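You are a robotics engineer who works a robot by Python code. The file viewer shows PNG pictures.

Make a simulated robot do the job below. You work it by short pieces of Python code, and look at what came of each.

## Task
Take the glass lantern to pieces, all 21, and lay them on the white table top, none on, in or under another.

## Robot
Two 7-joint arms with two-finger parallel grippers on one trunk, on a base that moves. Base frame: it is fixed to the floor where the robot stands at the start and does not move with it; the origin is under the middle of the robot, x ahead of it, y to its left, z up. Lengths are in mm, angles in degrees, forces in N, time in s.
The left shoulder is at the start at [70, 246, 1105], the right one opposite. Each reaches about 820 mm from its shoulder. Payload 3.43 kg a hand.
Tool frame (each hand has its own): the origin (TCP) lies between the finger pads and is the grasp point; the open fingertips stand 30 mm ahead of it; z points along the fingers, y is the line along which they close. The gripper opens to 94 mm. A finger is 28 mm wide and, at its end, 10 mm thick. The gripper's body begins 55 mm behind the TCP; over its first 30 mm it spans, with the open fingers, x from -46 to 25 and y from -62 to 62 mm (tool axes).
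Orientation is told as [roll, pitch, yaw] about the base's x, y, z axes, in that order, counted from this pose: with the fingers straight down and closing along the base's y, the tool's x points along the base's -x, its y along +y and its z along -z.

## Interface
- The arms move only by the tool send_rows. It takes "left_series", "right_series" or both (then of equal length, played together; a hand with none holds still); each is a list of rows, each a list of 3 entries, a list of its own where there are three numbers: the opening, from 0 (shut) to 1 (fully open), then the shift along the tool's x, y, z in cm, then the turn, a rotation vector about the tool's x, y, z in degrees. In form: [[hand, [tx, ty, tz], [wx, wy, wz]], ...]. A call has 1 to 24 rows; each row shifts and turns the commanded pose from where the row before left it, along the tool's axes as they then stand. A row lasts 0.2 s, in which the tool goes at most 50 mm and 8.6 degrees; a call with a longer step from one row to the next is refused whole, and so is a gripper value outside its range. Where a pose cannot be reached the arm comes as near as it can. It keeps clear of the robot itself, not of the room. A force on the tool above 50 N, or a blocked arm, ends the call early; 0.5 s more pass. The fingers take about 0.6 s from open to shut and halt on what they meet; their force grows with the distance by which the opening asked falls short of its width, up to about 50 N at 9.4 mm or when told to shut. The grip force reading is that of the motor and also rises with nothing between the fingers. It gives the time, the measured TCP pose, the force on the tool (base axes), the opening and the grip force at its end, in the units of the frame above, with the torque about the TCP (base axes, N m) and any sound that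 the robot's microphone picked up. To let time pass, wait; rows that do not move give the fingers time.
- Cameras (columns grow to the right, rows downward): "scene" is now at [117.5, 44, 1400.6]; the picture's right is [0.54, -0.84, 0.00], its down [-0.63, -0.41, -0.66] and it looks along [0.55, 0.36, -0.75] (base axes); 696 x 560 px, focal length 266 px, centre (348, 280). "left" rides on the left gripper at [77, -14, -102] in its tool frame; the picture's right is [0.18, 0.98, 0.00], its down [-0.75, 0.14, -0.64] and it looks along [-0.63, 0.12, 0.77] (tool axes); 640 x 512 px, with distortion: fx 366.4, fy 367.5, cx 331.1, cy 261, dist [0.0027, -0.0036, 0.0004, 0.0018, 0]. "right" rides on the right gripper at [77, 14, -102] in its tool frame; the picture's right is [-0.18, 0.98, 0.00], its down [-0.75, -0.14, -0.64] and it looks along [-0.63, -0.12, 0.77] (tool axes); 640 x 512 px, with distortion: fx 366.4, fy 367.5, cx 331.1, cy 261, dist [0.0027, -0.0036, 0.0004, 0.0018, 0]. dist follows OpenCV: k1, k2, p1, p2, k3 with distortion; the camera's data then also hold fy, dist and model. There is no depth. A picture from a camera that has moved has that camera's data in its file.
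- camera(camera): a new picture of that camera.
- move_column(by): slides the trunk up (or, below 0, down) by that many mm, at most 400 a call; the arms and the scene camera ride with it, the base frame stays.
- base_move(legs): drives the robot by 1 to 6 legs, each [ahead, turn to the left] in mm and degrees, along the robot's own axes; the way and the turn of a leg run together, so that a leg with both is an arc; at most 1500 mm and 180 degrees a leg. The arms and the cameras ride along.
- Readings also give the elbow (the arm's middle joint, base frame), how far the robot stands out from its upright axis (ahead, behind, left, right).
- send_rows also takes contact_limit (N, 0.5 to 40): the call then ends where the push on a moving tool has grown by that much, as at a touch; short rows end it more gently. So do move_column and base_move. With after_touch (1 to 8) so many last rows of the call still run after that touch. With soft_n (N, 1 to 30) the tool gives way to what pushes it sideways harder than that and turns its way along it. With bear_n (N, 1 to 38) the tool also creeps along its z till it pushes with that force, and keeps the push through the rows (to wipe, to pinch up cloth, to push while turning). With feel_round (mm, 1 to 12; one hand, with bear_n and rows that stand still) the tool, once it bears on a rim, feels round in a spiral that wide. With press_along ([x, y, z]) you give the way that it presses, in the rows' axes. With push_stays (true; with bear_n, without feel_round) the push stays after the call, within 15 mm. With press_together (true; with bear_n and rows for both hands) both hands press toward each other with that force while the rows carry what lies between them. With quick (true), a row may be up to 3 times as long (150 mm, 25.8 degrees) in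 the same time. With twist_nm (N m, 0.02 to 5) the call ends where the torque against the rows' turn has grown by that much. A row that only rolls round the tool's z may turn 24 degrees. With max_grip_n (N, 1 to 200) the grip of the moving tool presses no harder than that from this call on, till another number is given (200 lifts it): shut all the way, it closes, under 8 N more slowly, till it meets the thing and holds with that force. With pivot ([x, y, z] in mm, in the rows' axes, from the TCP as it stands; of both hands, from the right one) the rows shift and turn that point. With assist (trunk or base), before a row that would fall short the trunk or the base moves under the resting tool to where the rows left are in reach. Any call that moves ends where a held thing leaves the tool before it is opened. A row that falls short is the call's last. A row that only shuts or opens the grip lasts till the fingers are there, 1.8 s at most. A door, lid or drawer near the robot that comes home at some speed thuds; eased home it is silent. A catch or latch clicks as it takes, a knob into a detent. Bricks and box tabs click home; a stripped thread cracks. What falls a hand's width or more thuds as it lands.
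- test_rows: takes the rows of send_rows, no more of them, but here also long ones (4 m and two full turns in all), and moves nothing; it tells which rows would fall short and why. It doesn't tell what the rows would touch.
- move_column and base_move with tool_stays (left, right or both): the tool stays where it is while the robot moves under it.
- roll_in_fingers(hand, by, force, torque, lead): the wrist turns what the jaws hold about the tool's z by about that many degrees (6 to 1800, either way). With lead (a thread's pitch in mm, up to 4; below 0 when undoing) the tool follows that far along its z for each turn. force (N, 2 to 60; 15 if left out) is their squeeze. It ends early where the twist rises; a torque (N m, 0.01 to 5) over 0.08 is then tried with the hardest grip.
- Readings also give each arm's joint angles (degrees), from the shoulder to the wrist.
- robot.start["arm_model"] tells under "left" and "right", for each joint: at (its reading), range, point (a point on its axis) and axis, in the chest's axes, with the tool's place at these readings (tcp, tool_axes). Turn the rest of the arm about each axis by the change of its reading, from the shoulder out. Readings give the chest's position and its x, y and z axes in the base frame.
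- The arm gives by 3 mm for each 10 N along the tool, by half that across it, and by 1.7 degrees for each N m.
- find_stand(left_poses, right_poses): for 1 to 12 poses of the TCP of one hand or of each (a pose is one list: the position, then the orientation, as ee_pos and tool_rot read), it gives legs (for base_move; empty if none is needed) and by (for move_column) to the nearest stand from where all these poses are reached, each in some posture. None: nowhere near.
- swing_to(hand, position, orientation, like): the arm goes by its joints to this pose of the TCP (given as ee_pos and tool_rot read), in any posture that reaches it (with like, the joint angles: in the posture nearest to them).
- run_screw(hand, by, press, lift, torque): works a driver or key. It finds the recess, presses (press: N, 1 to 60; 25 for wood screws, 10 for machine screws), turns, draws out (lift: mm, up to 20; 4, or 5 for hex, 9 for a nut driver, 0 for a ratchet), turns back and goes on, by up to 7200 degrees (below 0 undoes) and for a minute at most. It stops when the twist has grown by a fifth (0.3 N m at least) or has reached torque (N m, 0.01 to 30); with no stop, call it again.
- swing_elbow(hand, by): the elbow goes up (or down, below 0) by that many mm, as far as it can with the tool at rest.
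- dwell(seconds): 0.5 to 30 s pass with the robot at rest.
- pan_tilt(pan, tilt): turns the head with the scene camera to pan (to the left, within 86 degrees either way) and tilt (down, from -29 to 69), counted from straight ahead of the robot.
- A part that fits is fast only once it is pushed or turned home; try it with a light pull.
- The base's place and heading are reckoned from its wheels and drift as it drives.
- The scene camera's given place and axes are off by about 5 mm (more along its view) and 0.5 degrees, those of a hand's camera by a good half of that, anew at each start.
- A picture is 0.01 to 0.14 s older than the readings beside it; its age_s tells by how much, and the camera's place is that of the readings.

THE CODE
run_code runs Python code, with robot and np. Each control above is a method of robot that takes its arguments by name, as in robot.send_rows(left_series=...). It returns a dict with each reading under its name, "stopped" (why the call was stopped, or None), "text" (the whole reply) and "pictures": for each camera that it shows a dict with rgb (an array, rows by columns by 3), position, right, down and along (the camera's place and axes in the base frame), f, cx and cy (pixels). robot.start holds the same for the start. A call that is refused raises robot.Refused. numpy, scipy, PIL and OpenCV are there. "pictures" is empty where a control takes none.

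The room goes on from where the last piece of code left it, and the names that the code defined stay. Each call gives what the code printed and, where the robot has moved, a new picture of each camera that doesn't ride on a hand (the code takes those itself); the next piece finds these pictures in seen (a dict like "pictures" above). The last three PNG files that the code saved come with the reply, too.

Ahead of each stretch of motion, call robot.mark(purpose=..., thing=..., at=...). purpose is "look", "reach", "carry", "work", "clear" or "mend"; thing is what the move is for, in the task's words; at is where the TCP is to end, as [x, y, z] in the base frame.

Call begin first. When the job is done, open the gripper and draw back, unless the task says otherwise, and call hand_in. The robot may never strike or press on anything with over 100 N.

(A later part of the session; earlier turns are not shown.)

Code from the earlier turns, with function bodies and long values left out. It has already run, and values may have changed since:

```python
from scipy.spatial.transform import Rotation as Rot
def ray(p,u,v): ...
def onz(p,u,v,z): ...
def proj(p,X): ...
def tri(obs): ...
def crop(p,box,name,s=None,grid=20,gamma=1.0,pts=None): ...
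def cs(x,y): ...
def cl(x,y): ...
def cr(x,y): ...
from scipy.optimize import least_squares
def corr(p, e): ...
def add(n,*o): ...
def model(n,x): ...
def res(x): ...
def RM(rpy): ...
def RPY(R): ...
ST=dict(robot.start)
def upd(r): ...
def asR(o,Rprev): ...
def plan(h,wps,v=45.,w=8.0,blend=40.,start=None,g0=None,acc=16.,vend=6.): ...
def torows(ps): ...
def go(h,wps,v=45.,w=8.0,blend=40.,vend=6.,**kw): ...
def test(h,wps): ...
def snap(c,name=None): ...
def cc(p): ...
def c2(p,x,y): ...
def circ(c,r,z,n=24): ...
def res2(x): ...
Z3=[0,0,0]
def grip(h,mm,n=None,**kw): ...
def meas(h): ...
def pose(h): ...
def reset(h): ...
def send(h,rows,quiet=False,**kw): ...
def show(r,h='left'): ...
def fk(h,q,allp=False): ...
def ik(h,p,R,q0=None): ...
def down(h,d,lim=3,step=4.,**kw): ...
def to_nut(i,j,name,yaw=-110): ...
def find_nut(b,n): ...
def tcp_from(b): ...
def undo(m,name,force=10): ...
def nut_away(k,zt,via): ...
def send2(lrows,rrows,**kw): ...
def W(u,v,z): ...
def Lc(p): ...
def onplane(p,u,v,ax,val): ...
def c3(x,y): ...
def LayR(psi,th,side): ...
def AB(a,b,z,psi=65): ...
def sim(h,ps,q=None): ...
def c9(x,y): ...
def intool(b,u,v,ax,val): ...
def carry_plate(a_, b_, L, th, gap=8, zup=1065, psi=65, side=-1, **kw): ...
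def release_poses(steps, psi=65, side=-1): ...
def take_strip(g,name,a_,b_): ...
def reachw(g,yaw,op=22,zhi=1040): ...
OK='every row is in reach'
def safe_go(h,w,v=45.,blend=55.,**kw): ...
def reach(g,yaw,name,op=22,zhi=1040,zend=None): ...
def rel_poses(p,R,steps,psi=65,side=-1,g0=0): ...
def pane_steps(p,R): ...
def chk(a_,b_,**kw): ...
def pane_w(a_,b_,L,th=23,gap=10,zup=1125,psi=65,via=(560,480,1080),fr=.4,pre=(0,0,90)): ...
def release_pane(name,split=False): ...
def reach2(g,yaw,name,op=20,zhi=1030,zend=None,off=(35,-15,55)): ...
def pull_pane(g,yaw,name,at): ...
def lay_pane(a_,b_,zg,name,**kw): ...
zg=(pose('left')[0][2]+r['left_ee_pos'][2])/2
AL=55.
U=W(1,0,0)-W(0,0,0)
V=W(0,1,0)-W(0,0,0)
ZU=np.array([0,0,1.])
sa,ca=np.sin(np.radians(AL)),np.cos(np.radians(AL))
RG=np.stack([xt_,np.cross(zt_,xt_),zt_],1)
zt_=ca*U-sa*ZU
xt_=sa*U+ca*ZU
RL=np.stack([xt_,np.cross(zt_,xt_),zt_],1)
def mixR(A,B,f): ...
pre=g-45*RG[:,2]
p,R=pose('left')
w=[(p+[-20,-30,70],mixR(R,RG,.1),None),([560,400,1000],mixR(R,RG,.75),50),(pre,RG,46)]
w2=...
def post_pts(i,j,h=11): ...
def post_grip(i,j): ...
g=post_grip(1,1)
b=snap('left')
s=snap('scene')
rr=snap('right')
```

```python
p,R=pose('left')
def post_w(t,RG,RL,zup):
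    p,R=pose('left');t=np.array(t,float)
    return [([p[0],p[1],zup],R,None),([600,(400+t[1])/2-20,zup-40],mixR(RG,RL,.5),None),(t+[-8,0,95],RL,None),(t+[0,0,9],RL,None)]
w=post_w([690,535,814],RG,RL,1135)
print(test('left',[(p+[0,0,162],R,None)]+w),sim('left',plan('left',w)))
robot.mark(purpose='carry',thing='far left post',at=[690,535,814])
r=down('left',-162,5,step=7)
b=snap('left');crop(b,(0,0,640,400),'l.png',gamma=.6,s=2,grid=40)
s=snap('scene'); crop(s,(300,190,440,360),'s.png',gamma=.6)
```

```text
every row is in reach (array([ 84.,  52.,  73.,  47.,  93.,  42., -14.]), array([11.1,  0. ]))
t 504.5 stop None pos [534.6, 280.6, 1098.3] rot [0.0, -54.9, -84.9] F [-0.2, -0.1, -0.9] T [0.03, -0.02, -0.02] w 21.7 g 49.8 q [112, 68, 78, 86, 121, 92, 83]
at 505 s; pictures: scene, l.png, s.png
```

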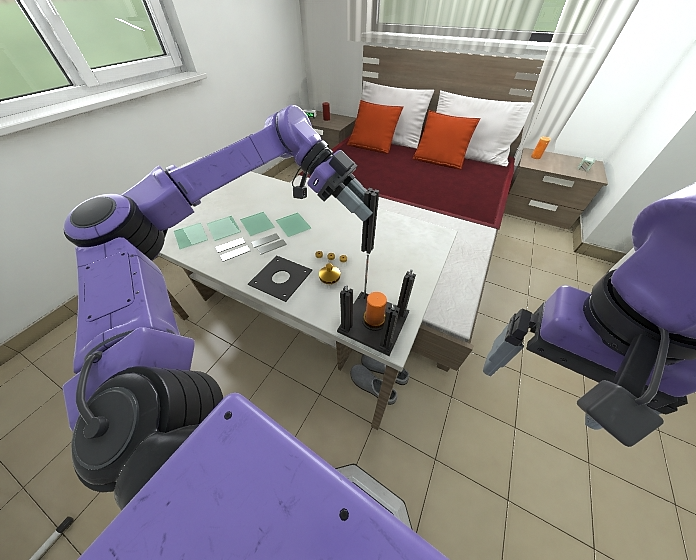

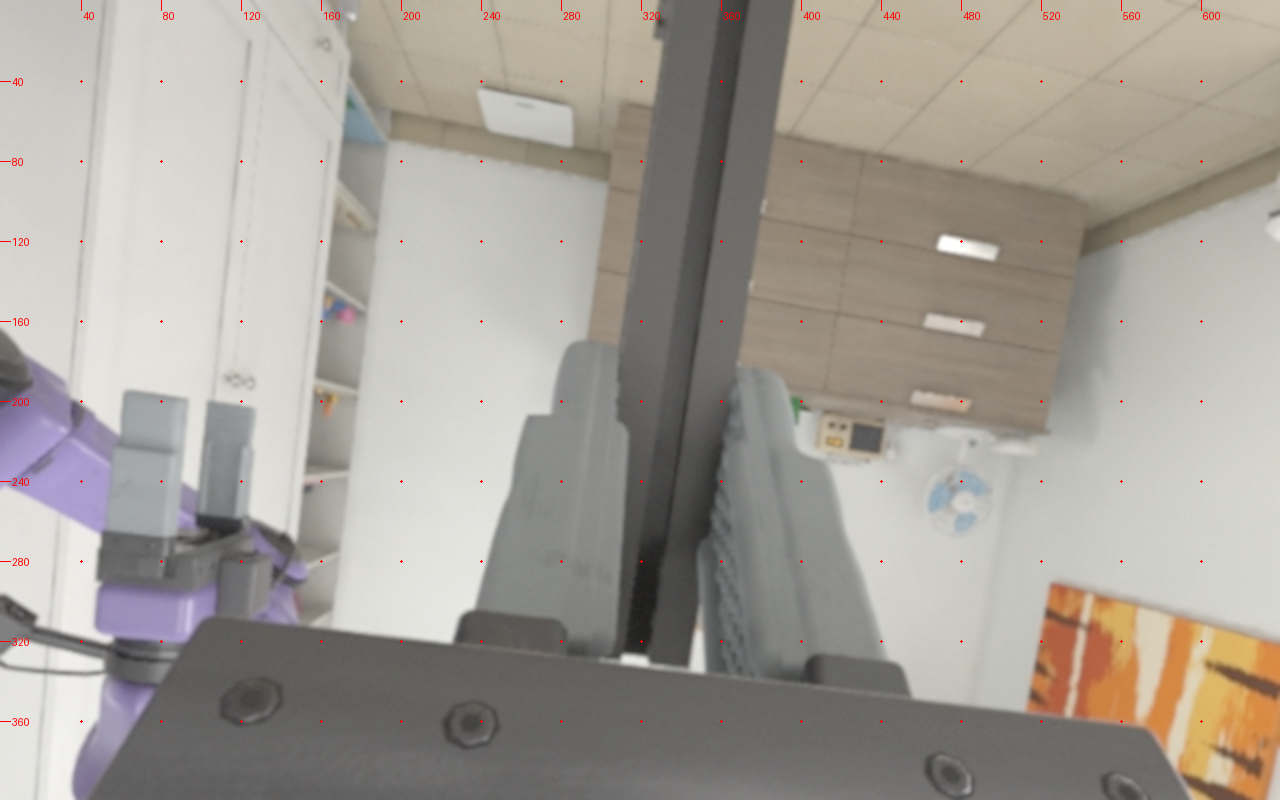

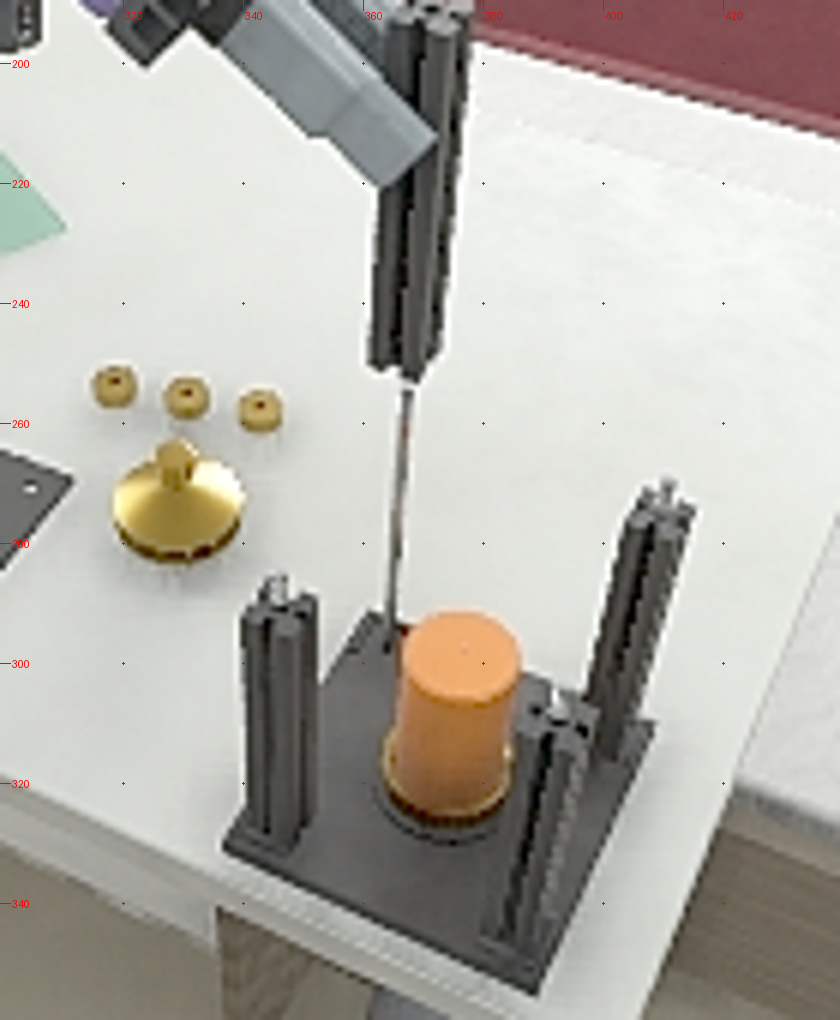

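```python
def lay_post(t,RG,RL,zup,name):
    w=post_w(t,RG,RL,zup);print(sim('left',plan('left',w)))
    r=safe_go('left',w);assert not r['stopped']
    r=down('left',16,3,step=2.5);assert r['stopped'] and abs(r['left_ee_pos'][2]-t[2])<5
    robot.mark(purpose='clear',thing=name,at=(pose('left')[0]-50*RL[:,2]).tolist())
    r=grip('left',34)
    b=snap('left');crop(b,(0,0,640,400),'l.png',gamma=.7,s=2,grid=40);return b
b=lay_post([690,535,814],RG,RL,1120,'far left post')
s=snap('scene'); crop(s,(240,150,440,360),'s.png',gamma=.7)
```

```text
(array([ 84.,  52.,  72.,  47.,  94.,  42., -14.]), array([10.7,  0. ]))
t 509.3 stop None pos [689.6, 536.4, 821.2] rot [0.0, 34.9, -175.1] F [-0.4, -0.1, -1.9] T [0.01, 0.04, -0.01] w 21.7 g 50.1 q [84, 52, 72, 46, 94, 42, -15]
t 511.0 stop stopped in row 6 (left hand): the force on the tool changed by as much as was asked; the commanded pose now lies on the row's line, as far along as the tool got pos [690.4, 536.6, 813.8] rot [0.0, 34.9, -175.1] F [0.5, -0.1, -2.3] T [0.01, 0.08, 0.02] w 21.7 g 50.1 q [83, 51, 72, 45, 95, 42, -15]
    ["stopped in row 6 (left hand): the force on the tool changed by as much as was asked; the commanded pose now lies on the row's line, as far along as the tool got"]
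t 511.6 stop None pos [690.5, 536.6, 814.0] rot [0.0, 34.9, -175.1] F [-0.5, -0.6, 0.1] T [-0.02, -0.01, 0.04] w 34.5 g 0.0 q [83, 51, 72, 45, 95, 42, -15]
    ['left_mean force: [-0.14, 0.63, -0.35]']
at 512 s; pictures: scene, l.png, s.png
```

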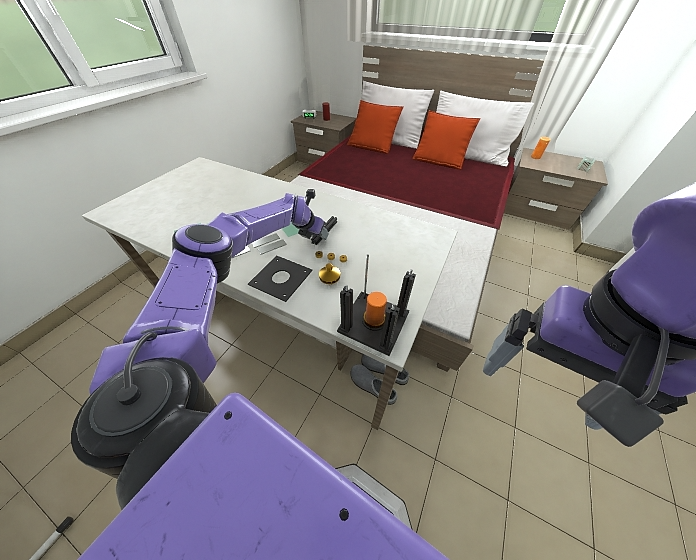

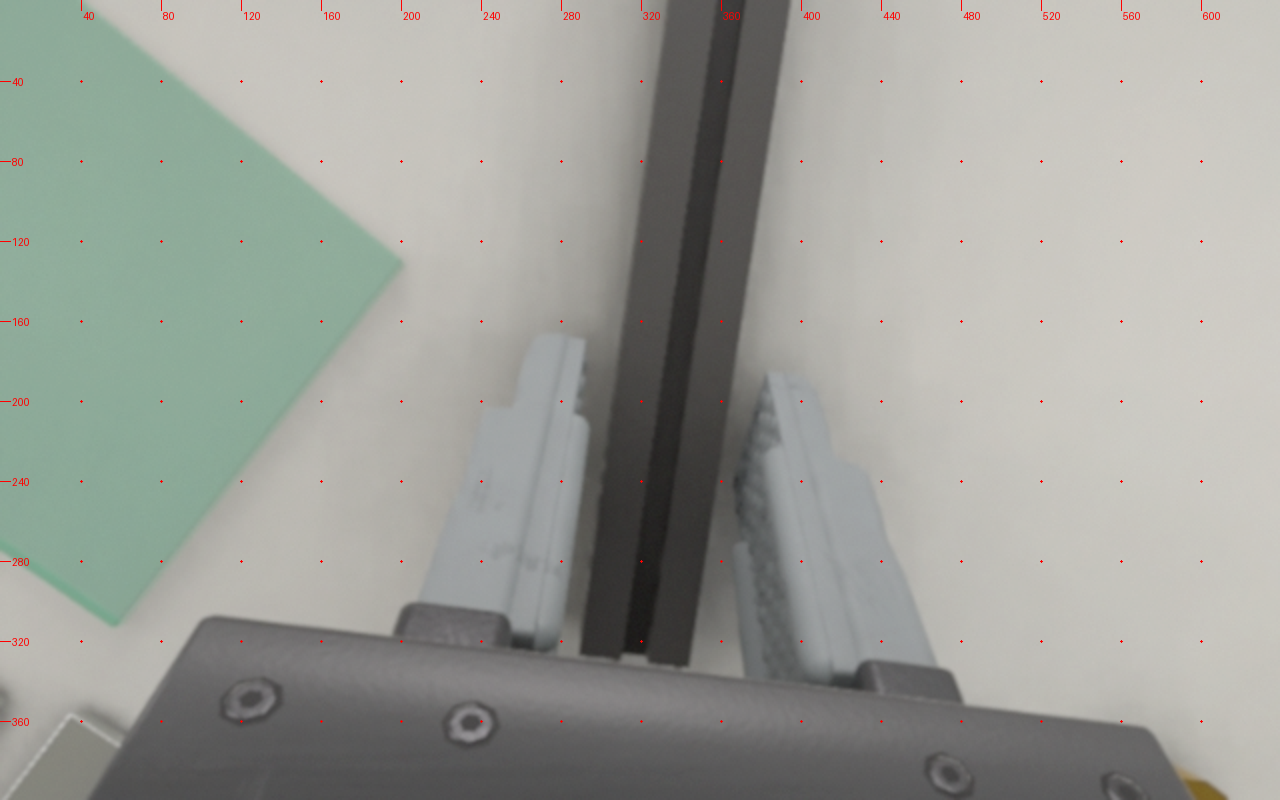

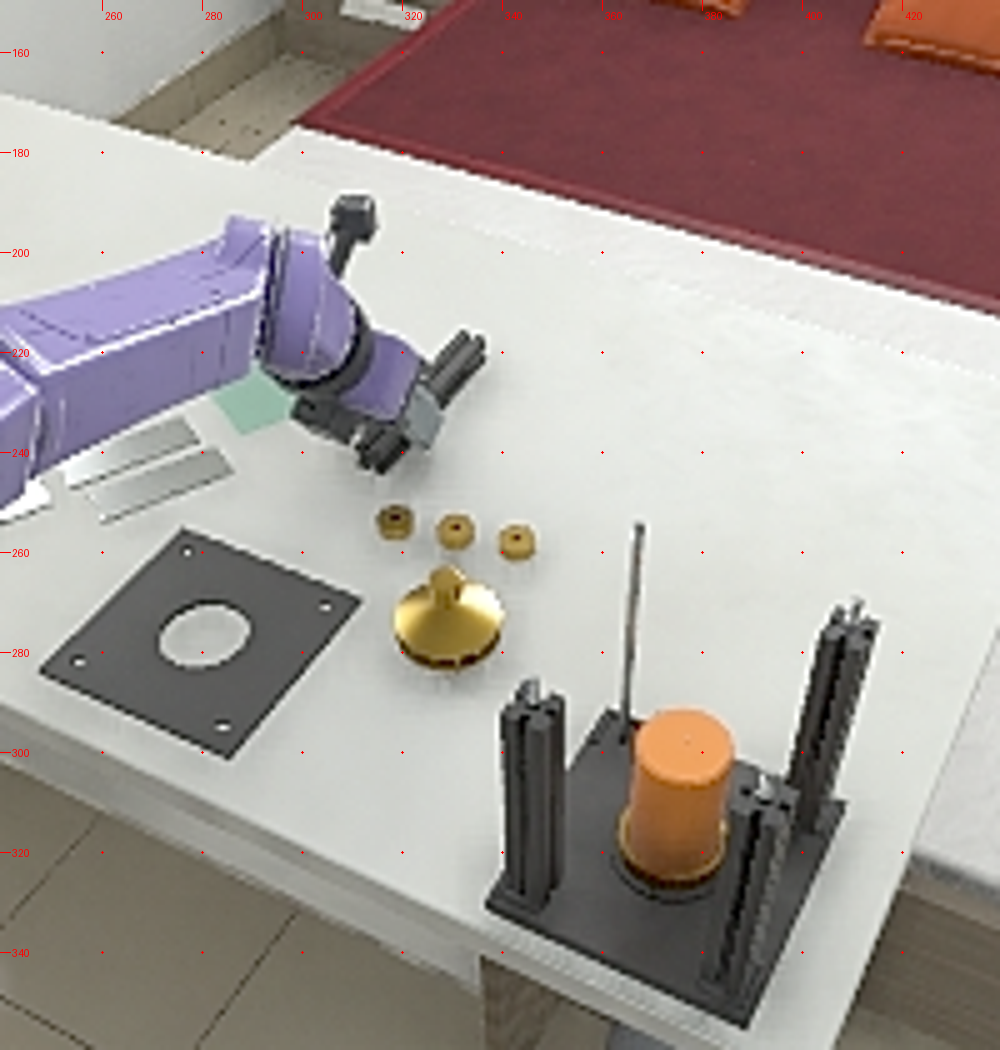

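```python
g=post_grip(-1,1);pre=g-45*RG[:,2];p,R=pose('left')
w=[(p+[-25,-2,75],R,None),([500,420,990],mixR(R,RG,.75),None),(pre,RG,46)]
w2=w+[(g,RG,None),(g+[0,0,205],RG,None),([600,423,1080],mixR(RG,RL,.5),None),([700,487,900],RL,None),([704,487,814],RL,None)]
print(sim('left',plan('left',w)),sim('left',plan('left',w2)),test('left',w2))
robot.mark(purpose='reach',thing='near left post',at=g.tolist())
r=safe_go('left',w)
b=snap('left')
def post_pts(i,j,h=11): return [W(54.5*i+.5+a*h,54.4*j+c*h,z) for a in(-1,1) for c in (1,) for z in (800,840,880,900,920,944)]
crop(cc(b),(0,0,640,512),'l0.png',gamma=.6,s=2,grid=40,pts=post_pts(-1,-1)+post_pts(-1,1));print(tcp_from(b),pose('left')[0],pre)
```

```text
(array([106.,  92.,  64., 111., 119.,  78.,  75.]), array([9.8, 0. ])) (array([84., 49., 72., 50., 86., 41., -3.]), array([11.,  0.])) every row is in reach
t 516.0 stop None pos [422.8, 303.6, 940.2] rot [-0.1, -54.8, -84.5] F [-0.3, -0.6, 0.0] T [-0.02, 0.03, -0.01] w 45.3 g 0.2 q [109, 93, 62, 111, 119, 78, 76]
(array([422.7, 304.2, 939.4]), array([ -0.22, -54.74, -84.41])) [423.07823473 304.98405683 939.94062642] [423.2173521  305.67608524 939.81093964]
at 516 s; pictures: scene, l0.png
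```

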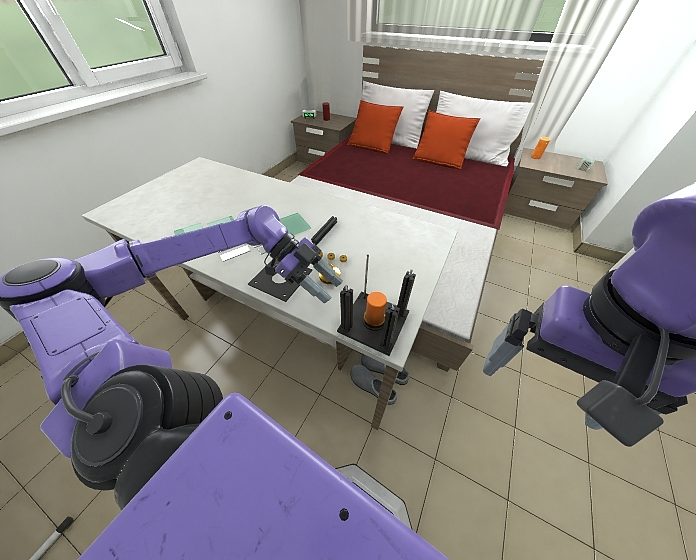

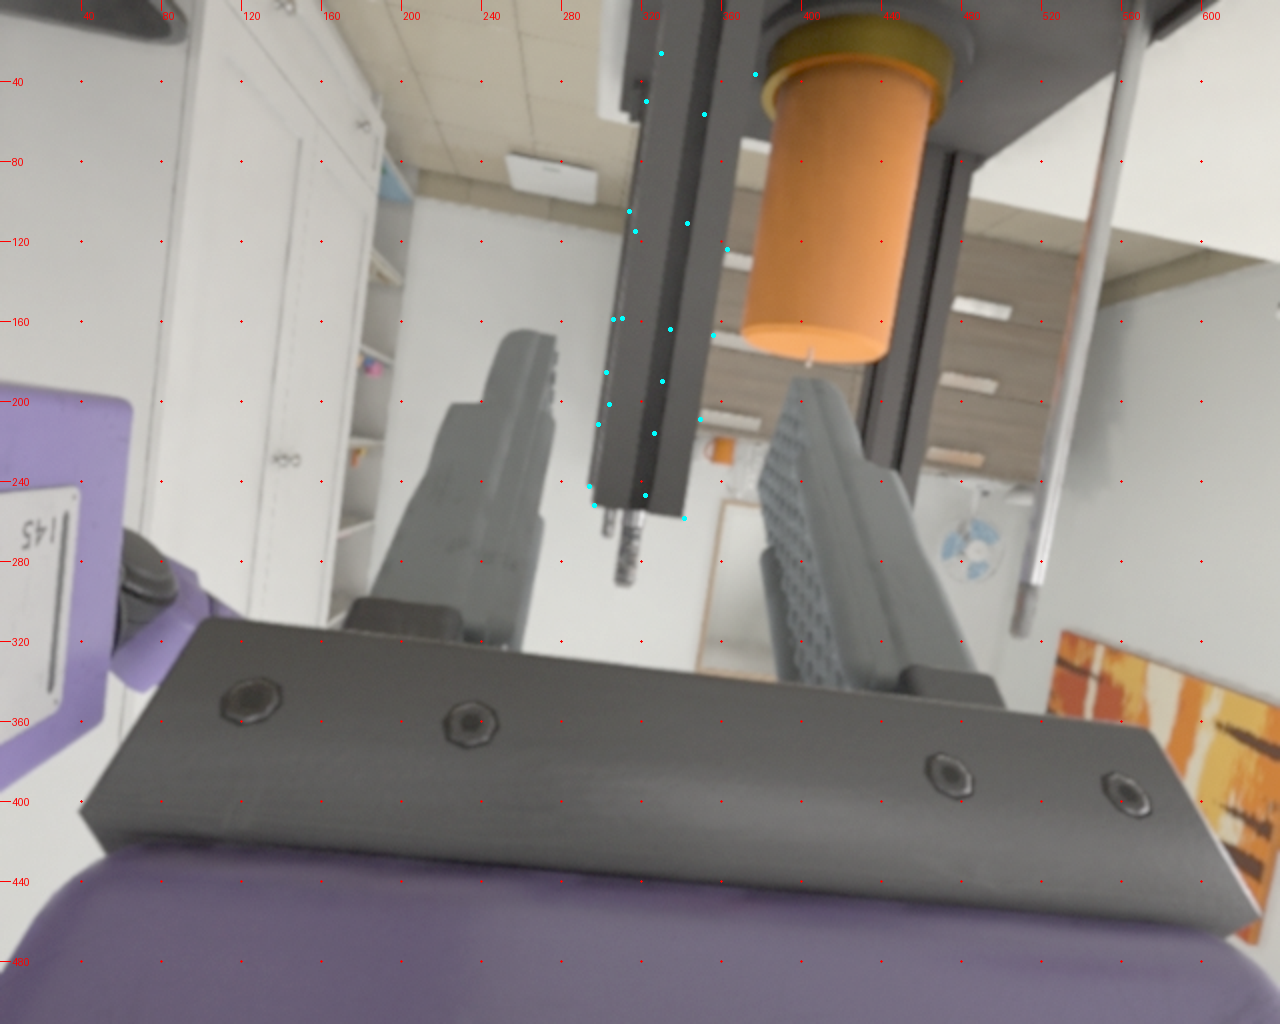

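```python
def pull_post(g,RG,name,t):
    tt=test('left',[(g,RG,None)]+[(g+[0,0,z],RG,None) for z in range(15,226,15)]);assert tt==OK,tt
    go('left',[(g,RG,36)],v=20,quiet=True)
    r=grip('left',0);assert 20<r['left_width']<23.5
    robot.mark(purpose='carry',thing=name,at=t)
    r=down('left',-186,5,step=7.8);assert not r['stopped']
pull_post(g+[-.3,0,0],RG,'near left post',[704,487,814])
s=snap('scene'); crop(s,(280,190,440,360),'s.png',gamma=.7)
b=lay_post([704,487,814],RG,RL,1135,'near left post')
```

```text
t 517.7 stop None pos [425.1, 268.7, 912.1] rot [0.0, -55.2, -84.7] F [-2.2, 0.9, 1.6] T [-0.02, -0.02, -0.02] w 21.6 g 50.1 q [107, 89, 59, 113, 123, 68, 78]
    ['left_mean force: [-0.33, 0.59, 0.32]']
t 525.6 stop None pos [425.8, 269.6, 1098.1] rot [0.0, -55.0, -84.8] F [0.4, 0.2, -1.5] T [0.02, 0.02, -0.04] w 21.4 g 49.9 q [124, 88, 72, 113, 118, 89, 94]
(array([87., 49., 69., 51., 88., 41., -2.]), array([11.4,  0. ]))
t 530.2 stop None pos [704.5, 486.2, 821.2] rot [0.0, 35.0, -175.1] F [-0.7, -0.2, -1.2] T [0.0, 0.05, 0.02] w 21.4 g 50.3 q [86, 50, 71, 51, 86, 42, -3]
t 531.9 stop stopped in row 6 (left hand): the force on the tool changed by as much as was asked; the commanded pose now lies on the row's line, as far along as the tool got pos [704.2, 485.3, 813.6] rot [0.2, 35.1, -175.0] F [0.0, -0.2, -1.3] T [0.0, 0.07, -0.01] w 21.4 g 49.3 q [84, 49, 71, 50, 87, 41, -3]
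    ["stopped in row 6 (left hand): the force on the tool changed by as much as was asked; the commanded pose now lies on the row's line, as far along as the tool got"]
t 532.5 stop None pos [704.4, 485.4, 813.3] rot [0.2, 35.1, -174.9] F [0.0, 0.7, 1.1] T [-0.02, 0.0, -0.01] w 33.5 g 0.0 q [84, 49, 71, 50, 87, 41, -3]
    ['left_mean force: [0.29, -0.18, -0.47]']
at 533 s; pictures: scene, s.png, l.png
```

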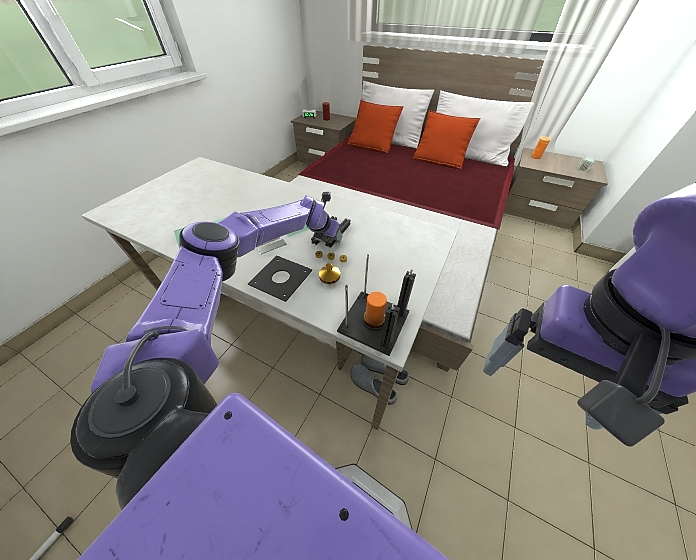

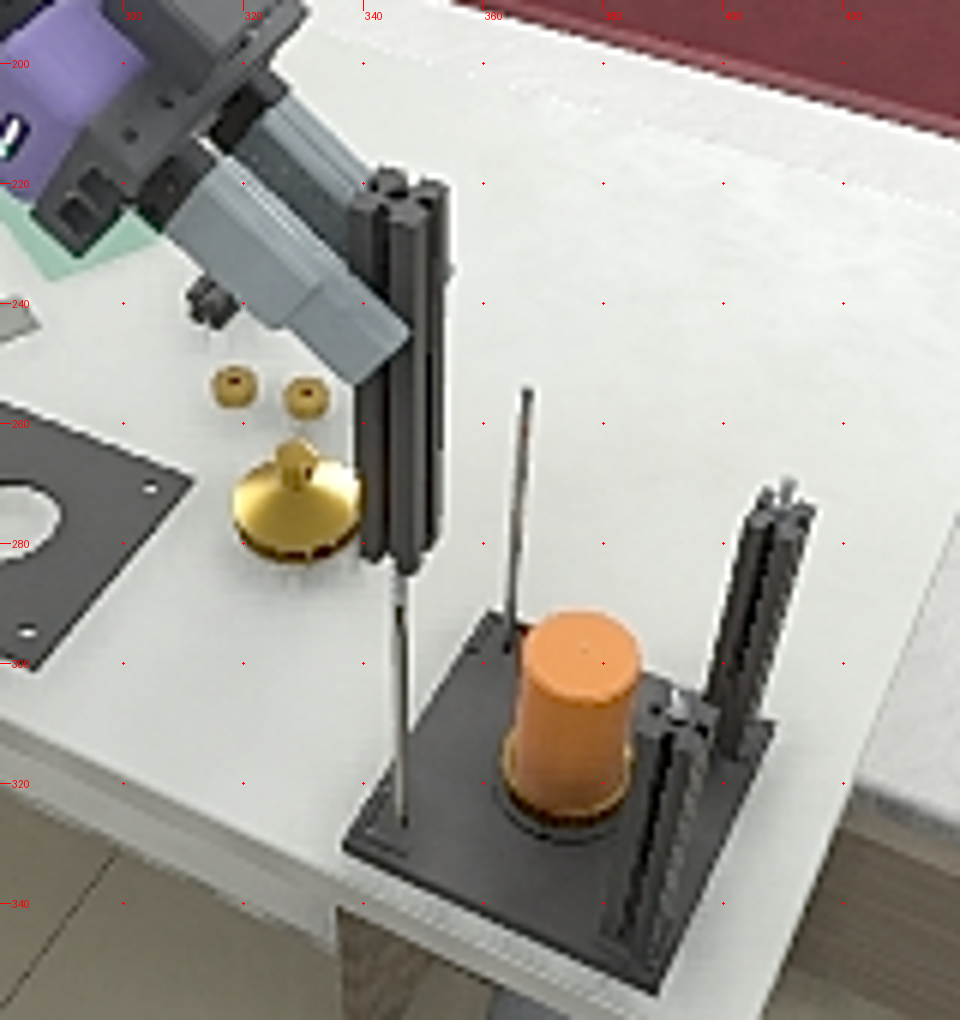

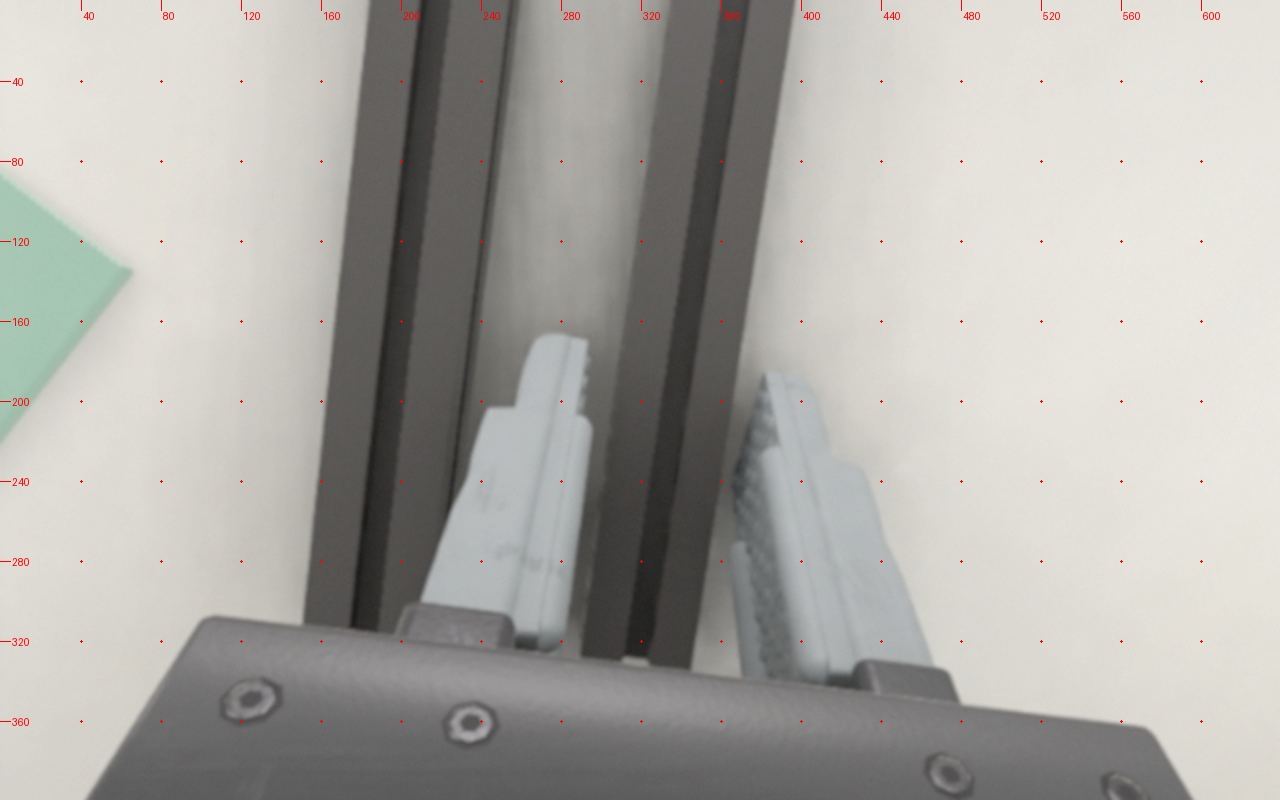

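```python
def frames(al):
    sa,ca=np.sin(np.radians(al)),np.cos(np.radians(al))
    z=-sa*V-ca*ZU;x=ca*V-sa*ZU;A=np.stack([x,np.cross(z,x),z],1)
    z=ca*U-sa*ZU;x=sa*U+ca*ZU;return A,np.stack([x,np.cross(z,x),z],1)
RG2,RL2=frames(42)
def to_rpost(i,name):
    g=W(54.5*i+.3,-54.8+21,946);pre=g-42*RG2[:,2];p,R=pose('left')
    w=[(p+[-30,-2,85],R,None),([(g[0]+640)/2,350,1040],mixR(R,RG2,.7),None),(g+45*V+[0,0,100],RG2,44),(pre,RG2,44)]
    print(sim('left',plan('left',w)))
    robot.mark(purpose='reach',thing=name,at=g.tolist())
    r=safe_go('left',w,blend=45);b=snap('left')
    crop(cc(b),(0,0,640,512),'l0.png',gamma=.6,s=2,grid=40,pts=post_pts(i,-1));print(tcp_from(b),pose('left')[0],pre)
    s=snap('scene'); crop(s,(280,190,440,360),'s.png',gamma=.7)
    return g
g=to_rpost(1,'far right post')
```

```text
(array([101.,  60.,  77.,  95., 111.,  74.,  98.]), array([11.7,  0. ]))
t 537.2 stop None pos [541.4, 196.2, 977.2] rot [-0.2, -42.0, -85.0] F [0.3, 0.2, 0.6] T [-0.02, -0.02, -0.02] w 43.3 g 0.1 q [103, 60, 76, 95, 112, 73, 98]
(array([544.5, 194.9, 976.6]), array([ -0.21, -42.17, -84.83])) [541.86694645 195.86810876 977.20805511] [542.10041967 195.70216314 977.21208267]
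at 537 s; pictures: scene, l0.png, s.png
```

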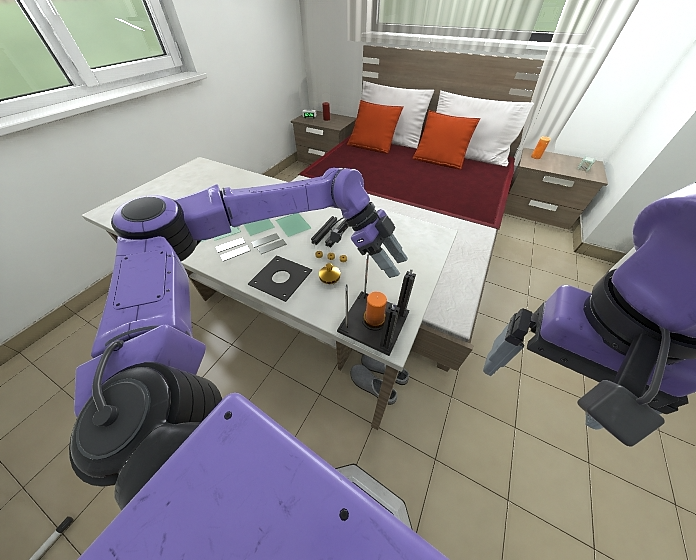

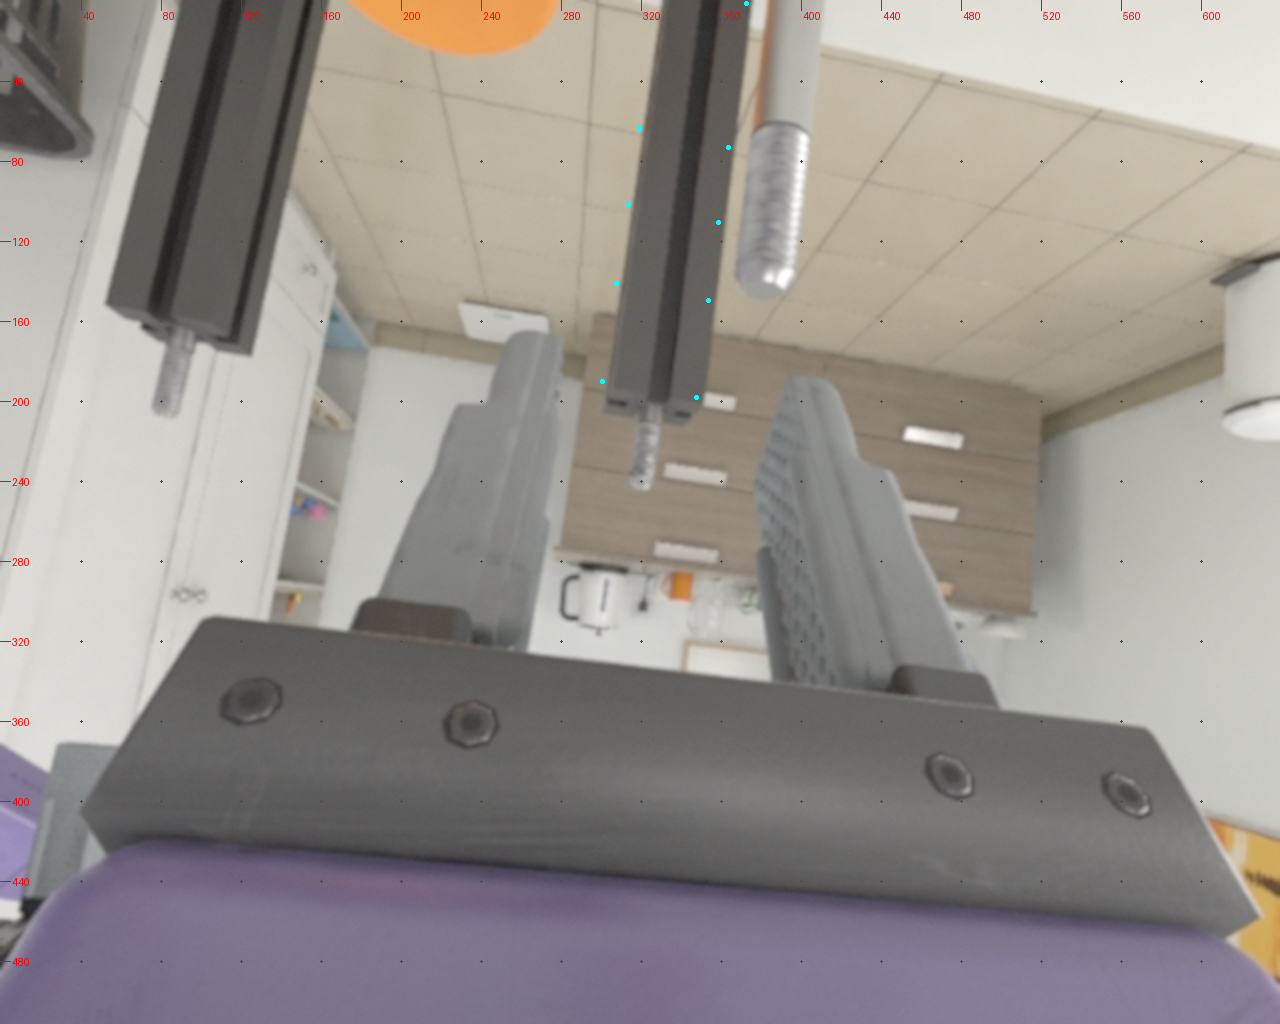

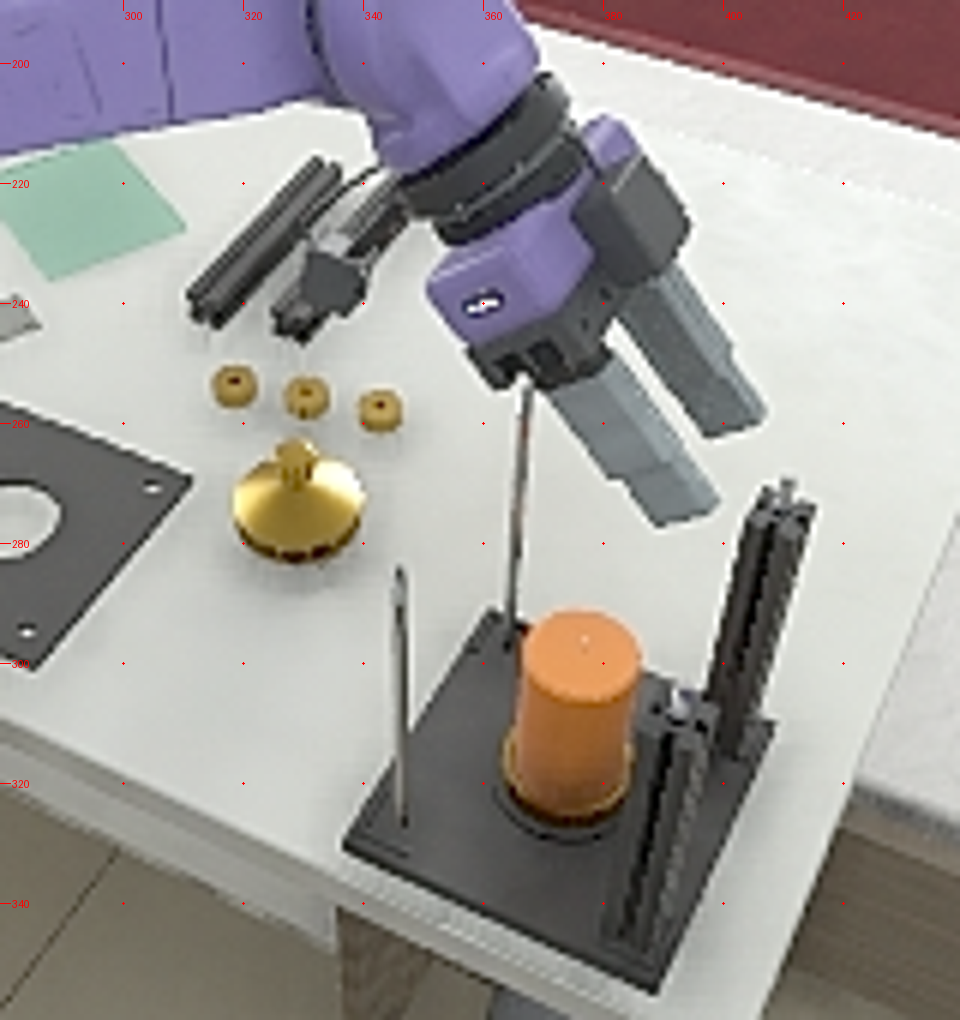

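```python
def post_off(b,uv,j=-1):
    t,R=tcp_from(b);q=dict(cc(b));q['position']=q['position']+pose('left')[0]-t
    return onplane(q,*uv,1,54.6*j+11)
o=post_off(b,(329,195));print(o,Lc(g))
g=W((o[0]+Lc(g)[0])/2,Lc(g)[1],946)
pull_post(g,RG2,'far right post',[722,440,812])
s=snap('scene'); crop(s,(300,190,460,360),'s.png',gamma=.7)
def post_w(t,RG,RL,zup):
    p,R=pose('left');t=np.array(t,float)
    return [([p[0],p[1],zup],R,None),([610,370,zup-25],mixR(RG,RL,.5),None),(t+[-8,0,120],RL,None),(t+[0,0,9],RL,None)]
def clear(w,Lb=158):
    # least distance of wrist, forearm and the post's lower end from the rods
    q=np.array(ST['left_joint angles']);m=[1e9]*3;R0_=pose('left')[1];e=R0_.T@(-Lb*ZU-21*V)
    rods=np.array([W(55*i,55*j,z) for i in(-1,1) for j in(-1,1) for z in range(790,966,5)])
    for p,R,g_ in plan('left',w,blend=55)[2:]:
        q,_=ik('left',p,R,q);J=fk('left',q,True)[2]
        d=lambda P:np.linalg.norm(rods-P,axis=1).min()
        m=np.minimum(m,[d(J[5]),min(d(J[3]+(J[5]-J[3])*f) for f in np.linspace(0,1,15)),d(p+R@e)])
    return m.round()
print(clear(post_w([722,440,812],RG2,RL2,1165)))
```

```text
[120.  -43.6 510.3] [ 54.8 -33.8 946. ]
t 539.1 stop None pos [572.8, 176.3, 962.0] rot [-0.5, -44.0, -85.2] F [-8.8, 10.5, 32.4] T [-0.71, 0.24, -0.3] w 0.0 g 38.9 q [97, 52, 78, 85, 114, 73, 94]
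    ['left_mean force: [-10.66, 10.5, 32.2]']
Traceback (most recent call last):
  File "code69", line 7, in <module>
    pull_post(g,RG2,'far right post',[722,440,812])
    ~~~~~~~~~^^^^^^^^^^^^^^^^^^^^^^^^^^^^^^^^^^^^^^
  File "code67", line 5, in pull_post
    r=grip('left',0);assert 20<r['left_width']<23.5
                            ^^^^^^^^^^^^^^^^^^^^^^^
AssertionError
at 539 s; pictures: scene
```

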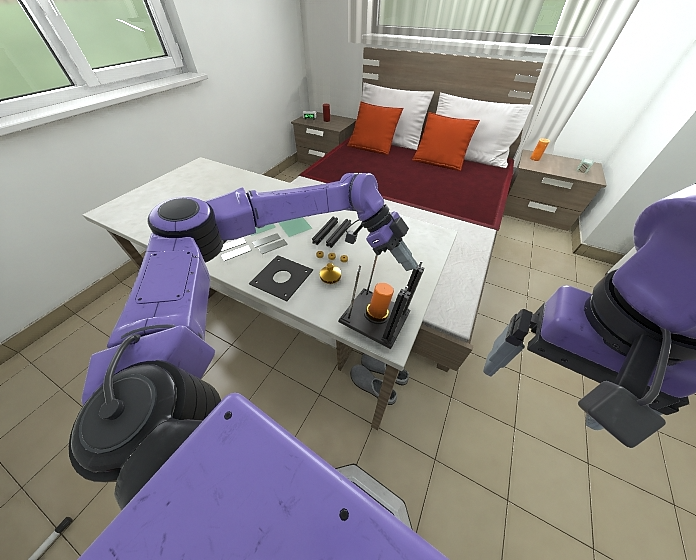

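```python
bb=snap('left');crop(bb,(0,0,640,512),'l.png',gamma=.6,s=2,grid=40)
s=snap('scene'); crop(s,(320,210,450,360),'s.png',gamma=.6,s=8,grid=10)
rr=snap('right');crop(rr,(460,80,640,340),'r.png',gamma=.7)
print(tcp_from(bb),g,s['position'],s['along'],ST['chest position'],ST['chest axes'])
```

```text
(array([572.9, 176.3, 961.5]), array([ -0.38, -43.87, -85.1 ])) [577.03535513 170.56024236 946.        ] [ 110.6   45.4 1402.6] [ 0.5552  0.3569 -0.7512] [-4.9, 0.7, 1107.1] [[1.0, 0.0, 0.0053], [0.0, 1.0, -0.0012], [-0.0053, 0.0012, 1.0]]
at 539 s; pictures: l.png, s.png, r.png
```

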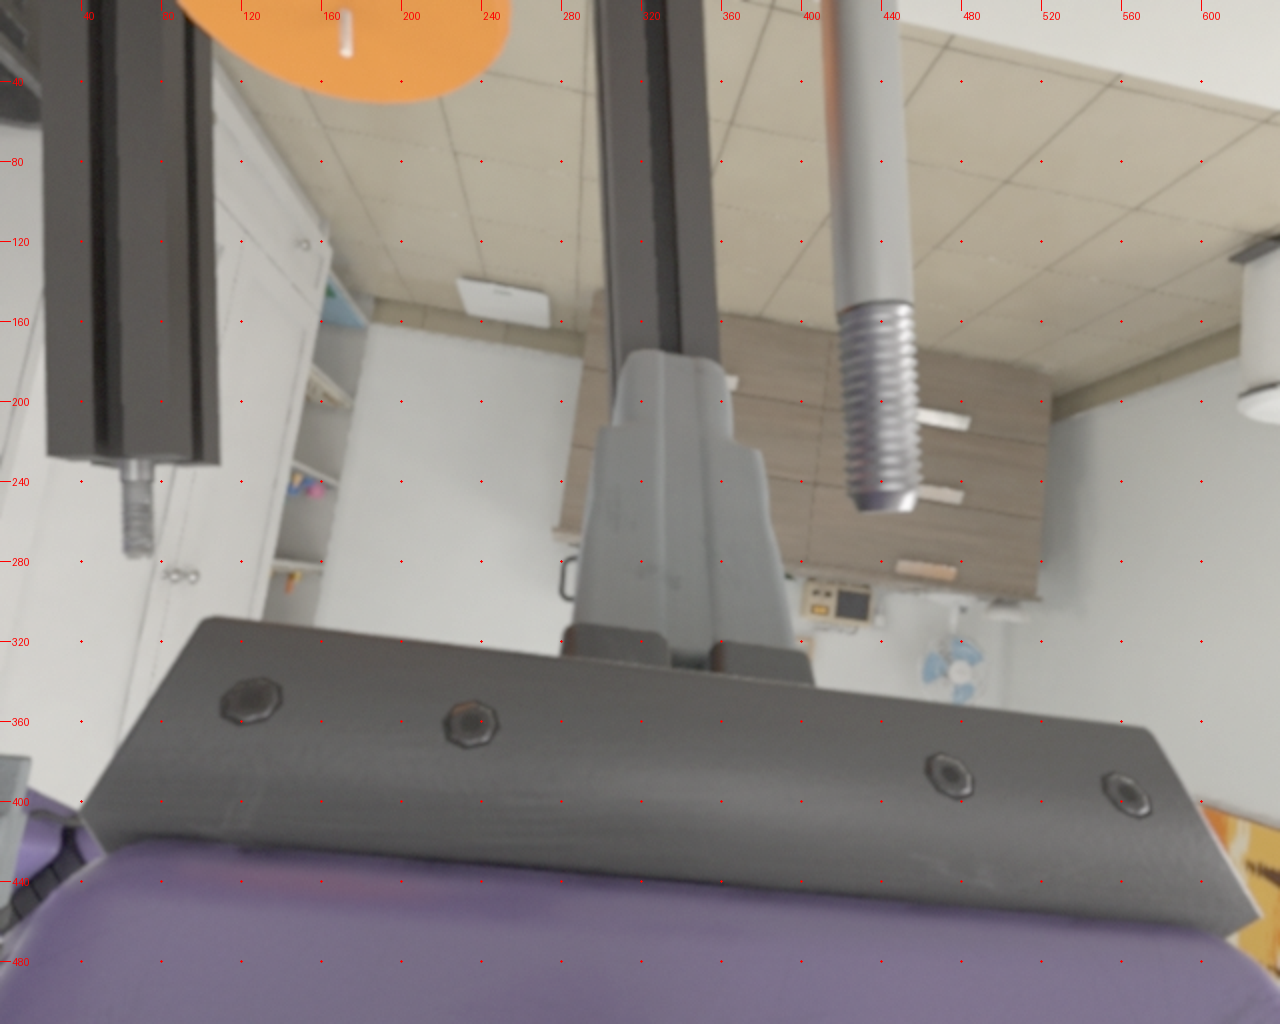

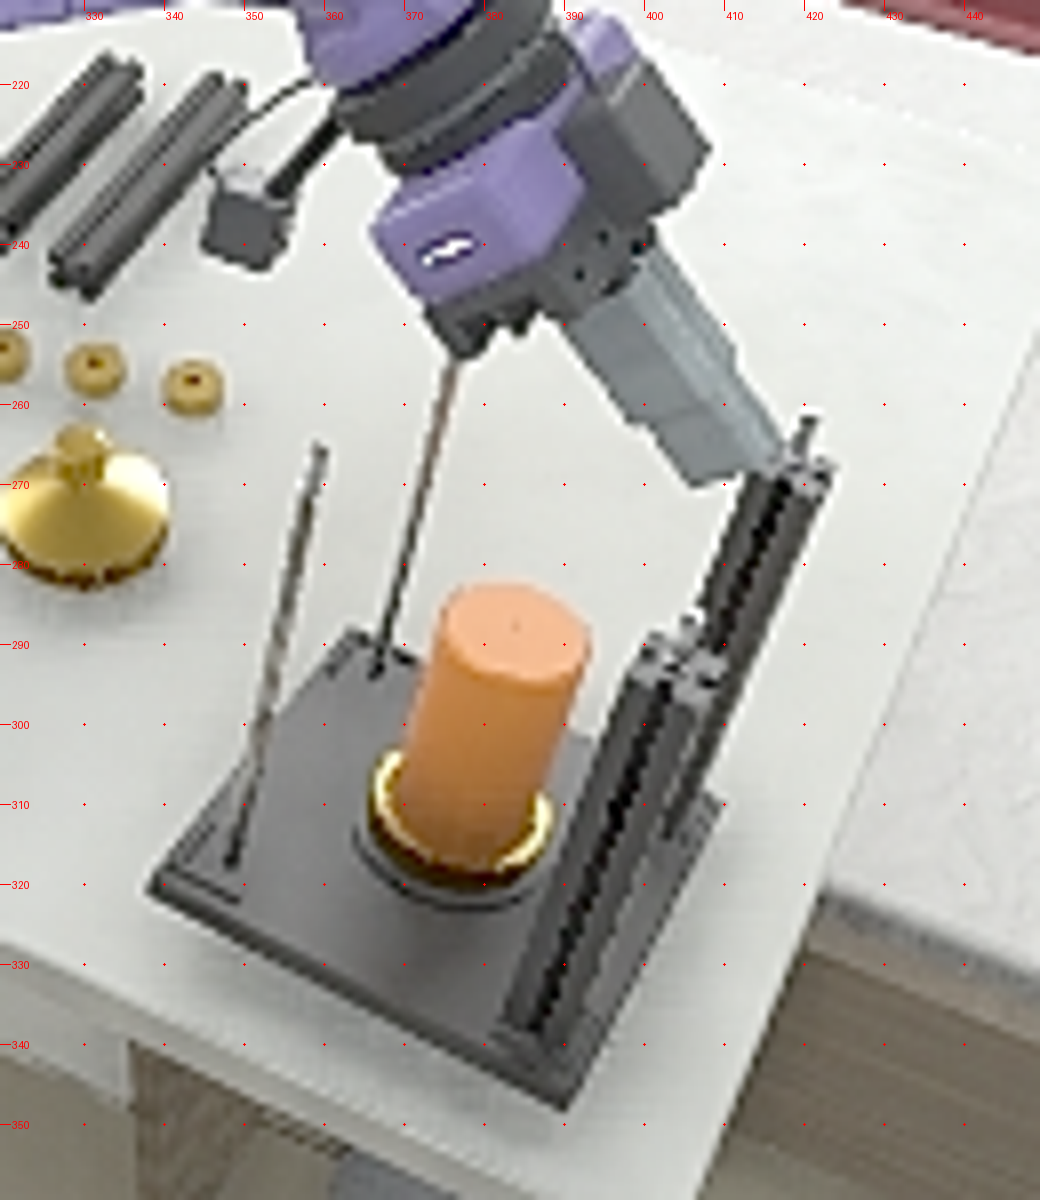

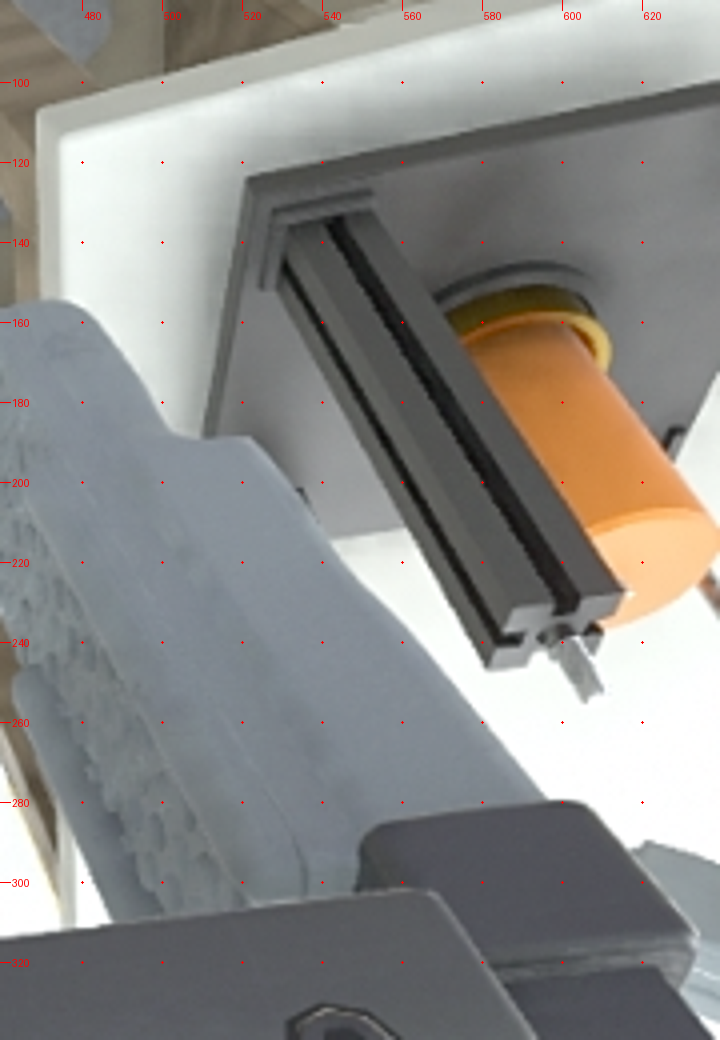

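```python
sS,sR,sL=cc(s),cc(rr),cc(bb)
f8=lambda x,y:(320+x/8-.5,210+y/8-.5);f4=lambda x,y:(460+x/4-.5,80+y/4-.5)
ob=[(sS,f8(320,447),(-54.7,54.7,183)),(sS,f8(808,418),(54.7,-54.7,183)),(sS,f8(690,620),(-54.7,-54.7,183)),(sS,f8(148,882),(-74.3,74.3,8)),(sS,f8(566,1100),(-74.3,-74.3,8)),(sS,f8(722,802),(74.3,-74.3,8)),(sS,f8(352,630),(74.3,74.3,8)),
(sR,f4(594,695),(-54.7,-54.7,183)),(sR,f4(258,190),(-74.3,-74.3,8)),(sL,(441.5,254),(54.7,54.7,183)),(sL,(69,278),(-54.7,-54.7,183))]
def Tm(x,P): return Rot.from_euler('xyz',x[3:],degrees=True).apply(P)+x[:3]
so2=least_squares(lambda x:np.concatenate([(proj(c,Tm(x,P))[0]-uv)*np.linalg.norm(Tm(x,P)-c['position'])/c['f'] for c,uv,P in ob]),np.r_[490,197,795,0,10,5])
print(so2.x.round(1),so2.fun.round(1))
for P in [(74,-74,0),(74,74,0),(-74,74,0),(-74,-74,0),(54.7,-44,164)]: print(P,Tm(so2.x,P).round(1),W(P[0],P[1],780+P[2]).round(1))
```

```text
[491.1 198.8 795.1   3.6  10.4   3.7] [ 0.7  1.   1.6 -0.4  1.3 -0.6  0.3 -0.8  1.1  0.2 -0.1  0.9 -1.1 -0.7
  2.4  1.   0.5  0.3 -1.3 -1.2 -0.4 -2.4]
(74, -74, 0) [567.6 129.7 777.2] [567.2 129.3 780. ]
(74, 74, 0) [559.8 277.2 786.3] [554.3 276.8 780. ]
(-74, 74, 0) [414.6 267.9 813. ] [406.8 263.8 780. ]
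(-74, -74, 0) [422.4 120.4 803.9] [419.8 116.4 780. ]
(54.7, -44, 164) [577.2 150.  943.5] [545.4 157.5 944. ]
at 539 s; pictures: none, as the robot has not moved
```

```python
robot.mark(purpose='mend',thing='lantern base',at=[544,182,962])
mv=[np.array([-1,.5,3.])]*3+[np.array([-2.9,.85,0])]*10
r=upd(robot.send_rows(left_series=[[0,(RG2.T@m/10).tolist(),Z3] for m in mv]));show(r)
bb=snap('left');crop(bb,(0,0,640,512),'l.png',gamma=.6,s=2,grid=40)
s=snap('scene'); crop(s,(320,210,450,360),'s.png',gamma=.6,s=8,grid=10)
rr=snap('right');crop(rr,(460,80,640,340),'r.png',gamma=.7)
```

```text
t 542.0 stop None pos [542.6, 183.8, 960.8] rot [-0.2, -42.5, -85.4] F [-7.2, 8.2, 12.8] T [-0.19, 0.19, -0.31] w 0.0 g 38.8 q [99, 58, 77, 94, 112, 71, 98]
at 542 s; pictures: scene, l.png, s.png, r.png
```

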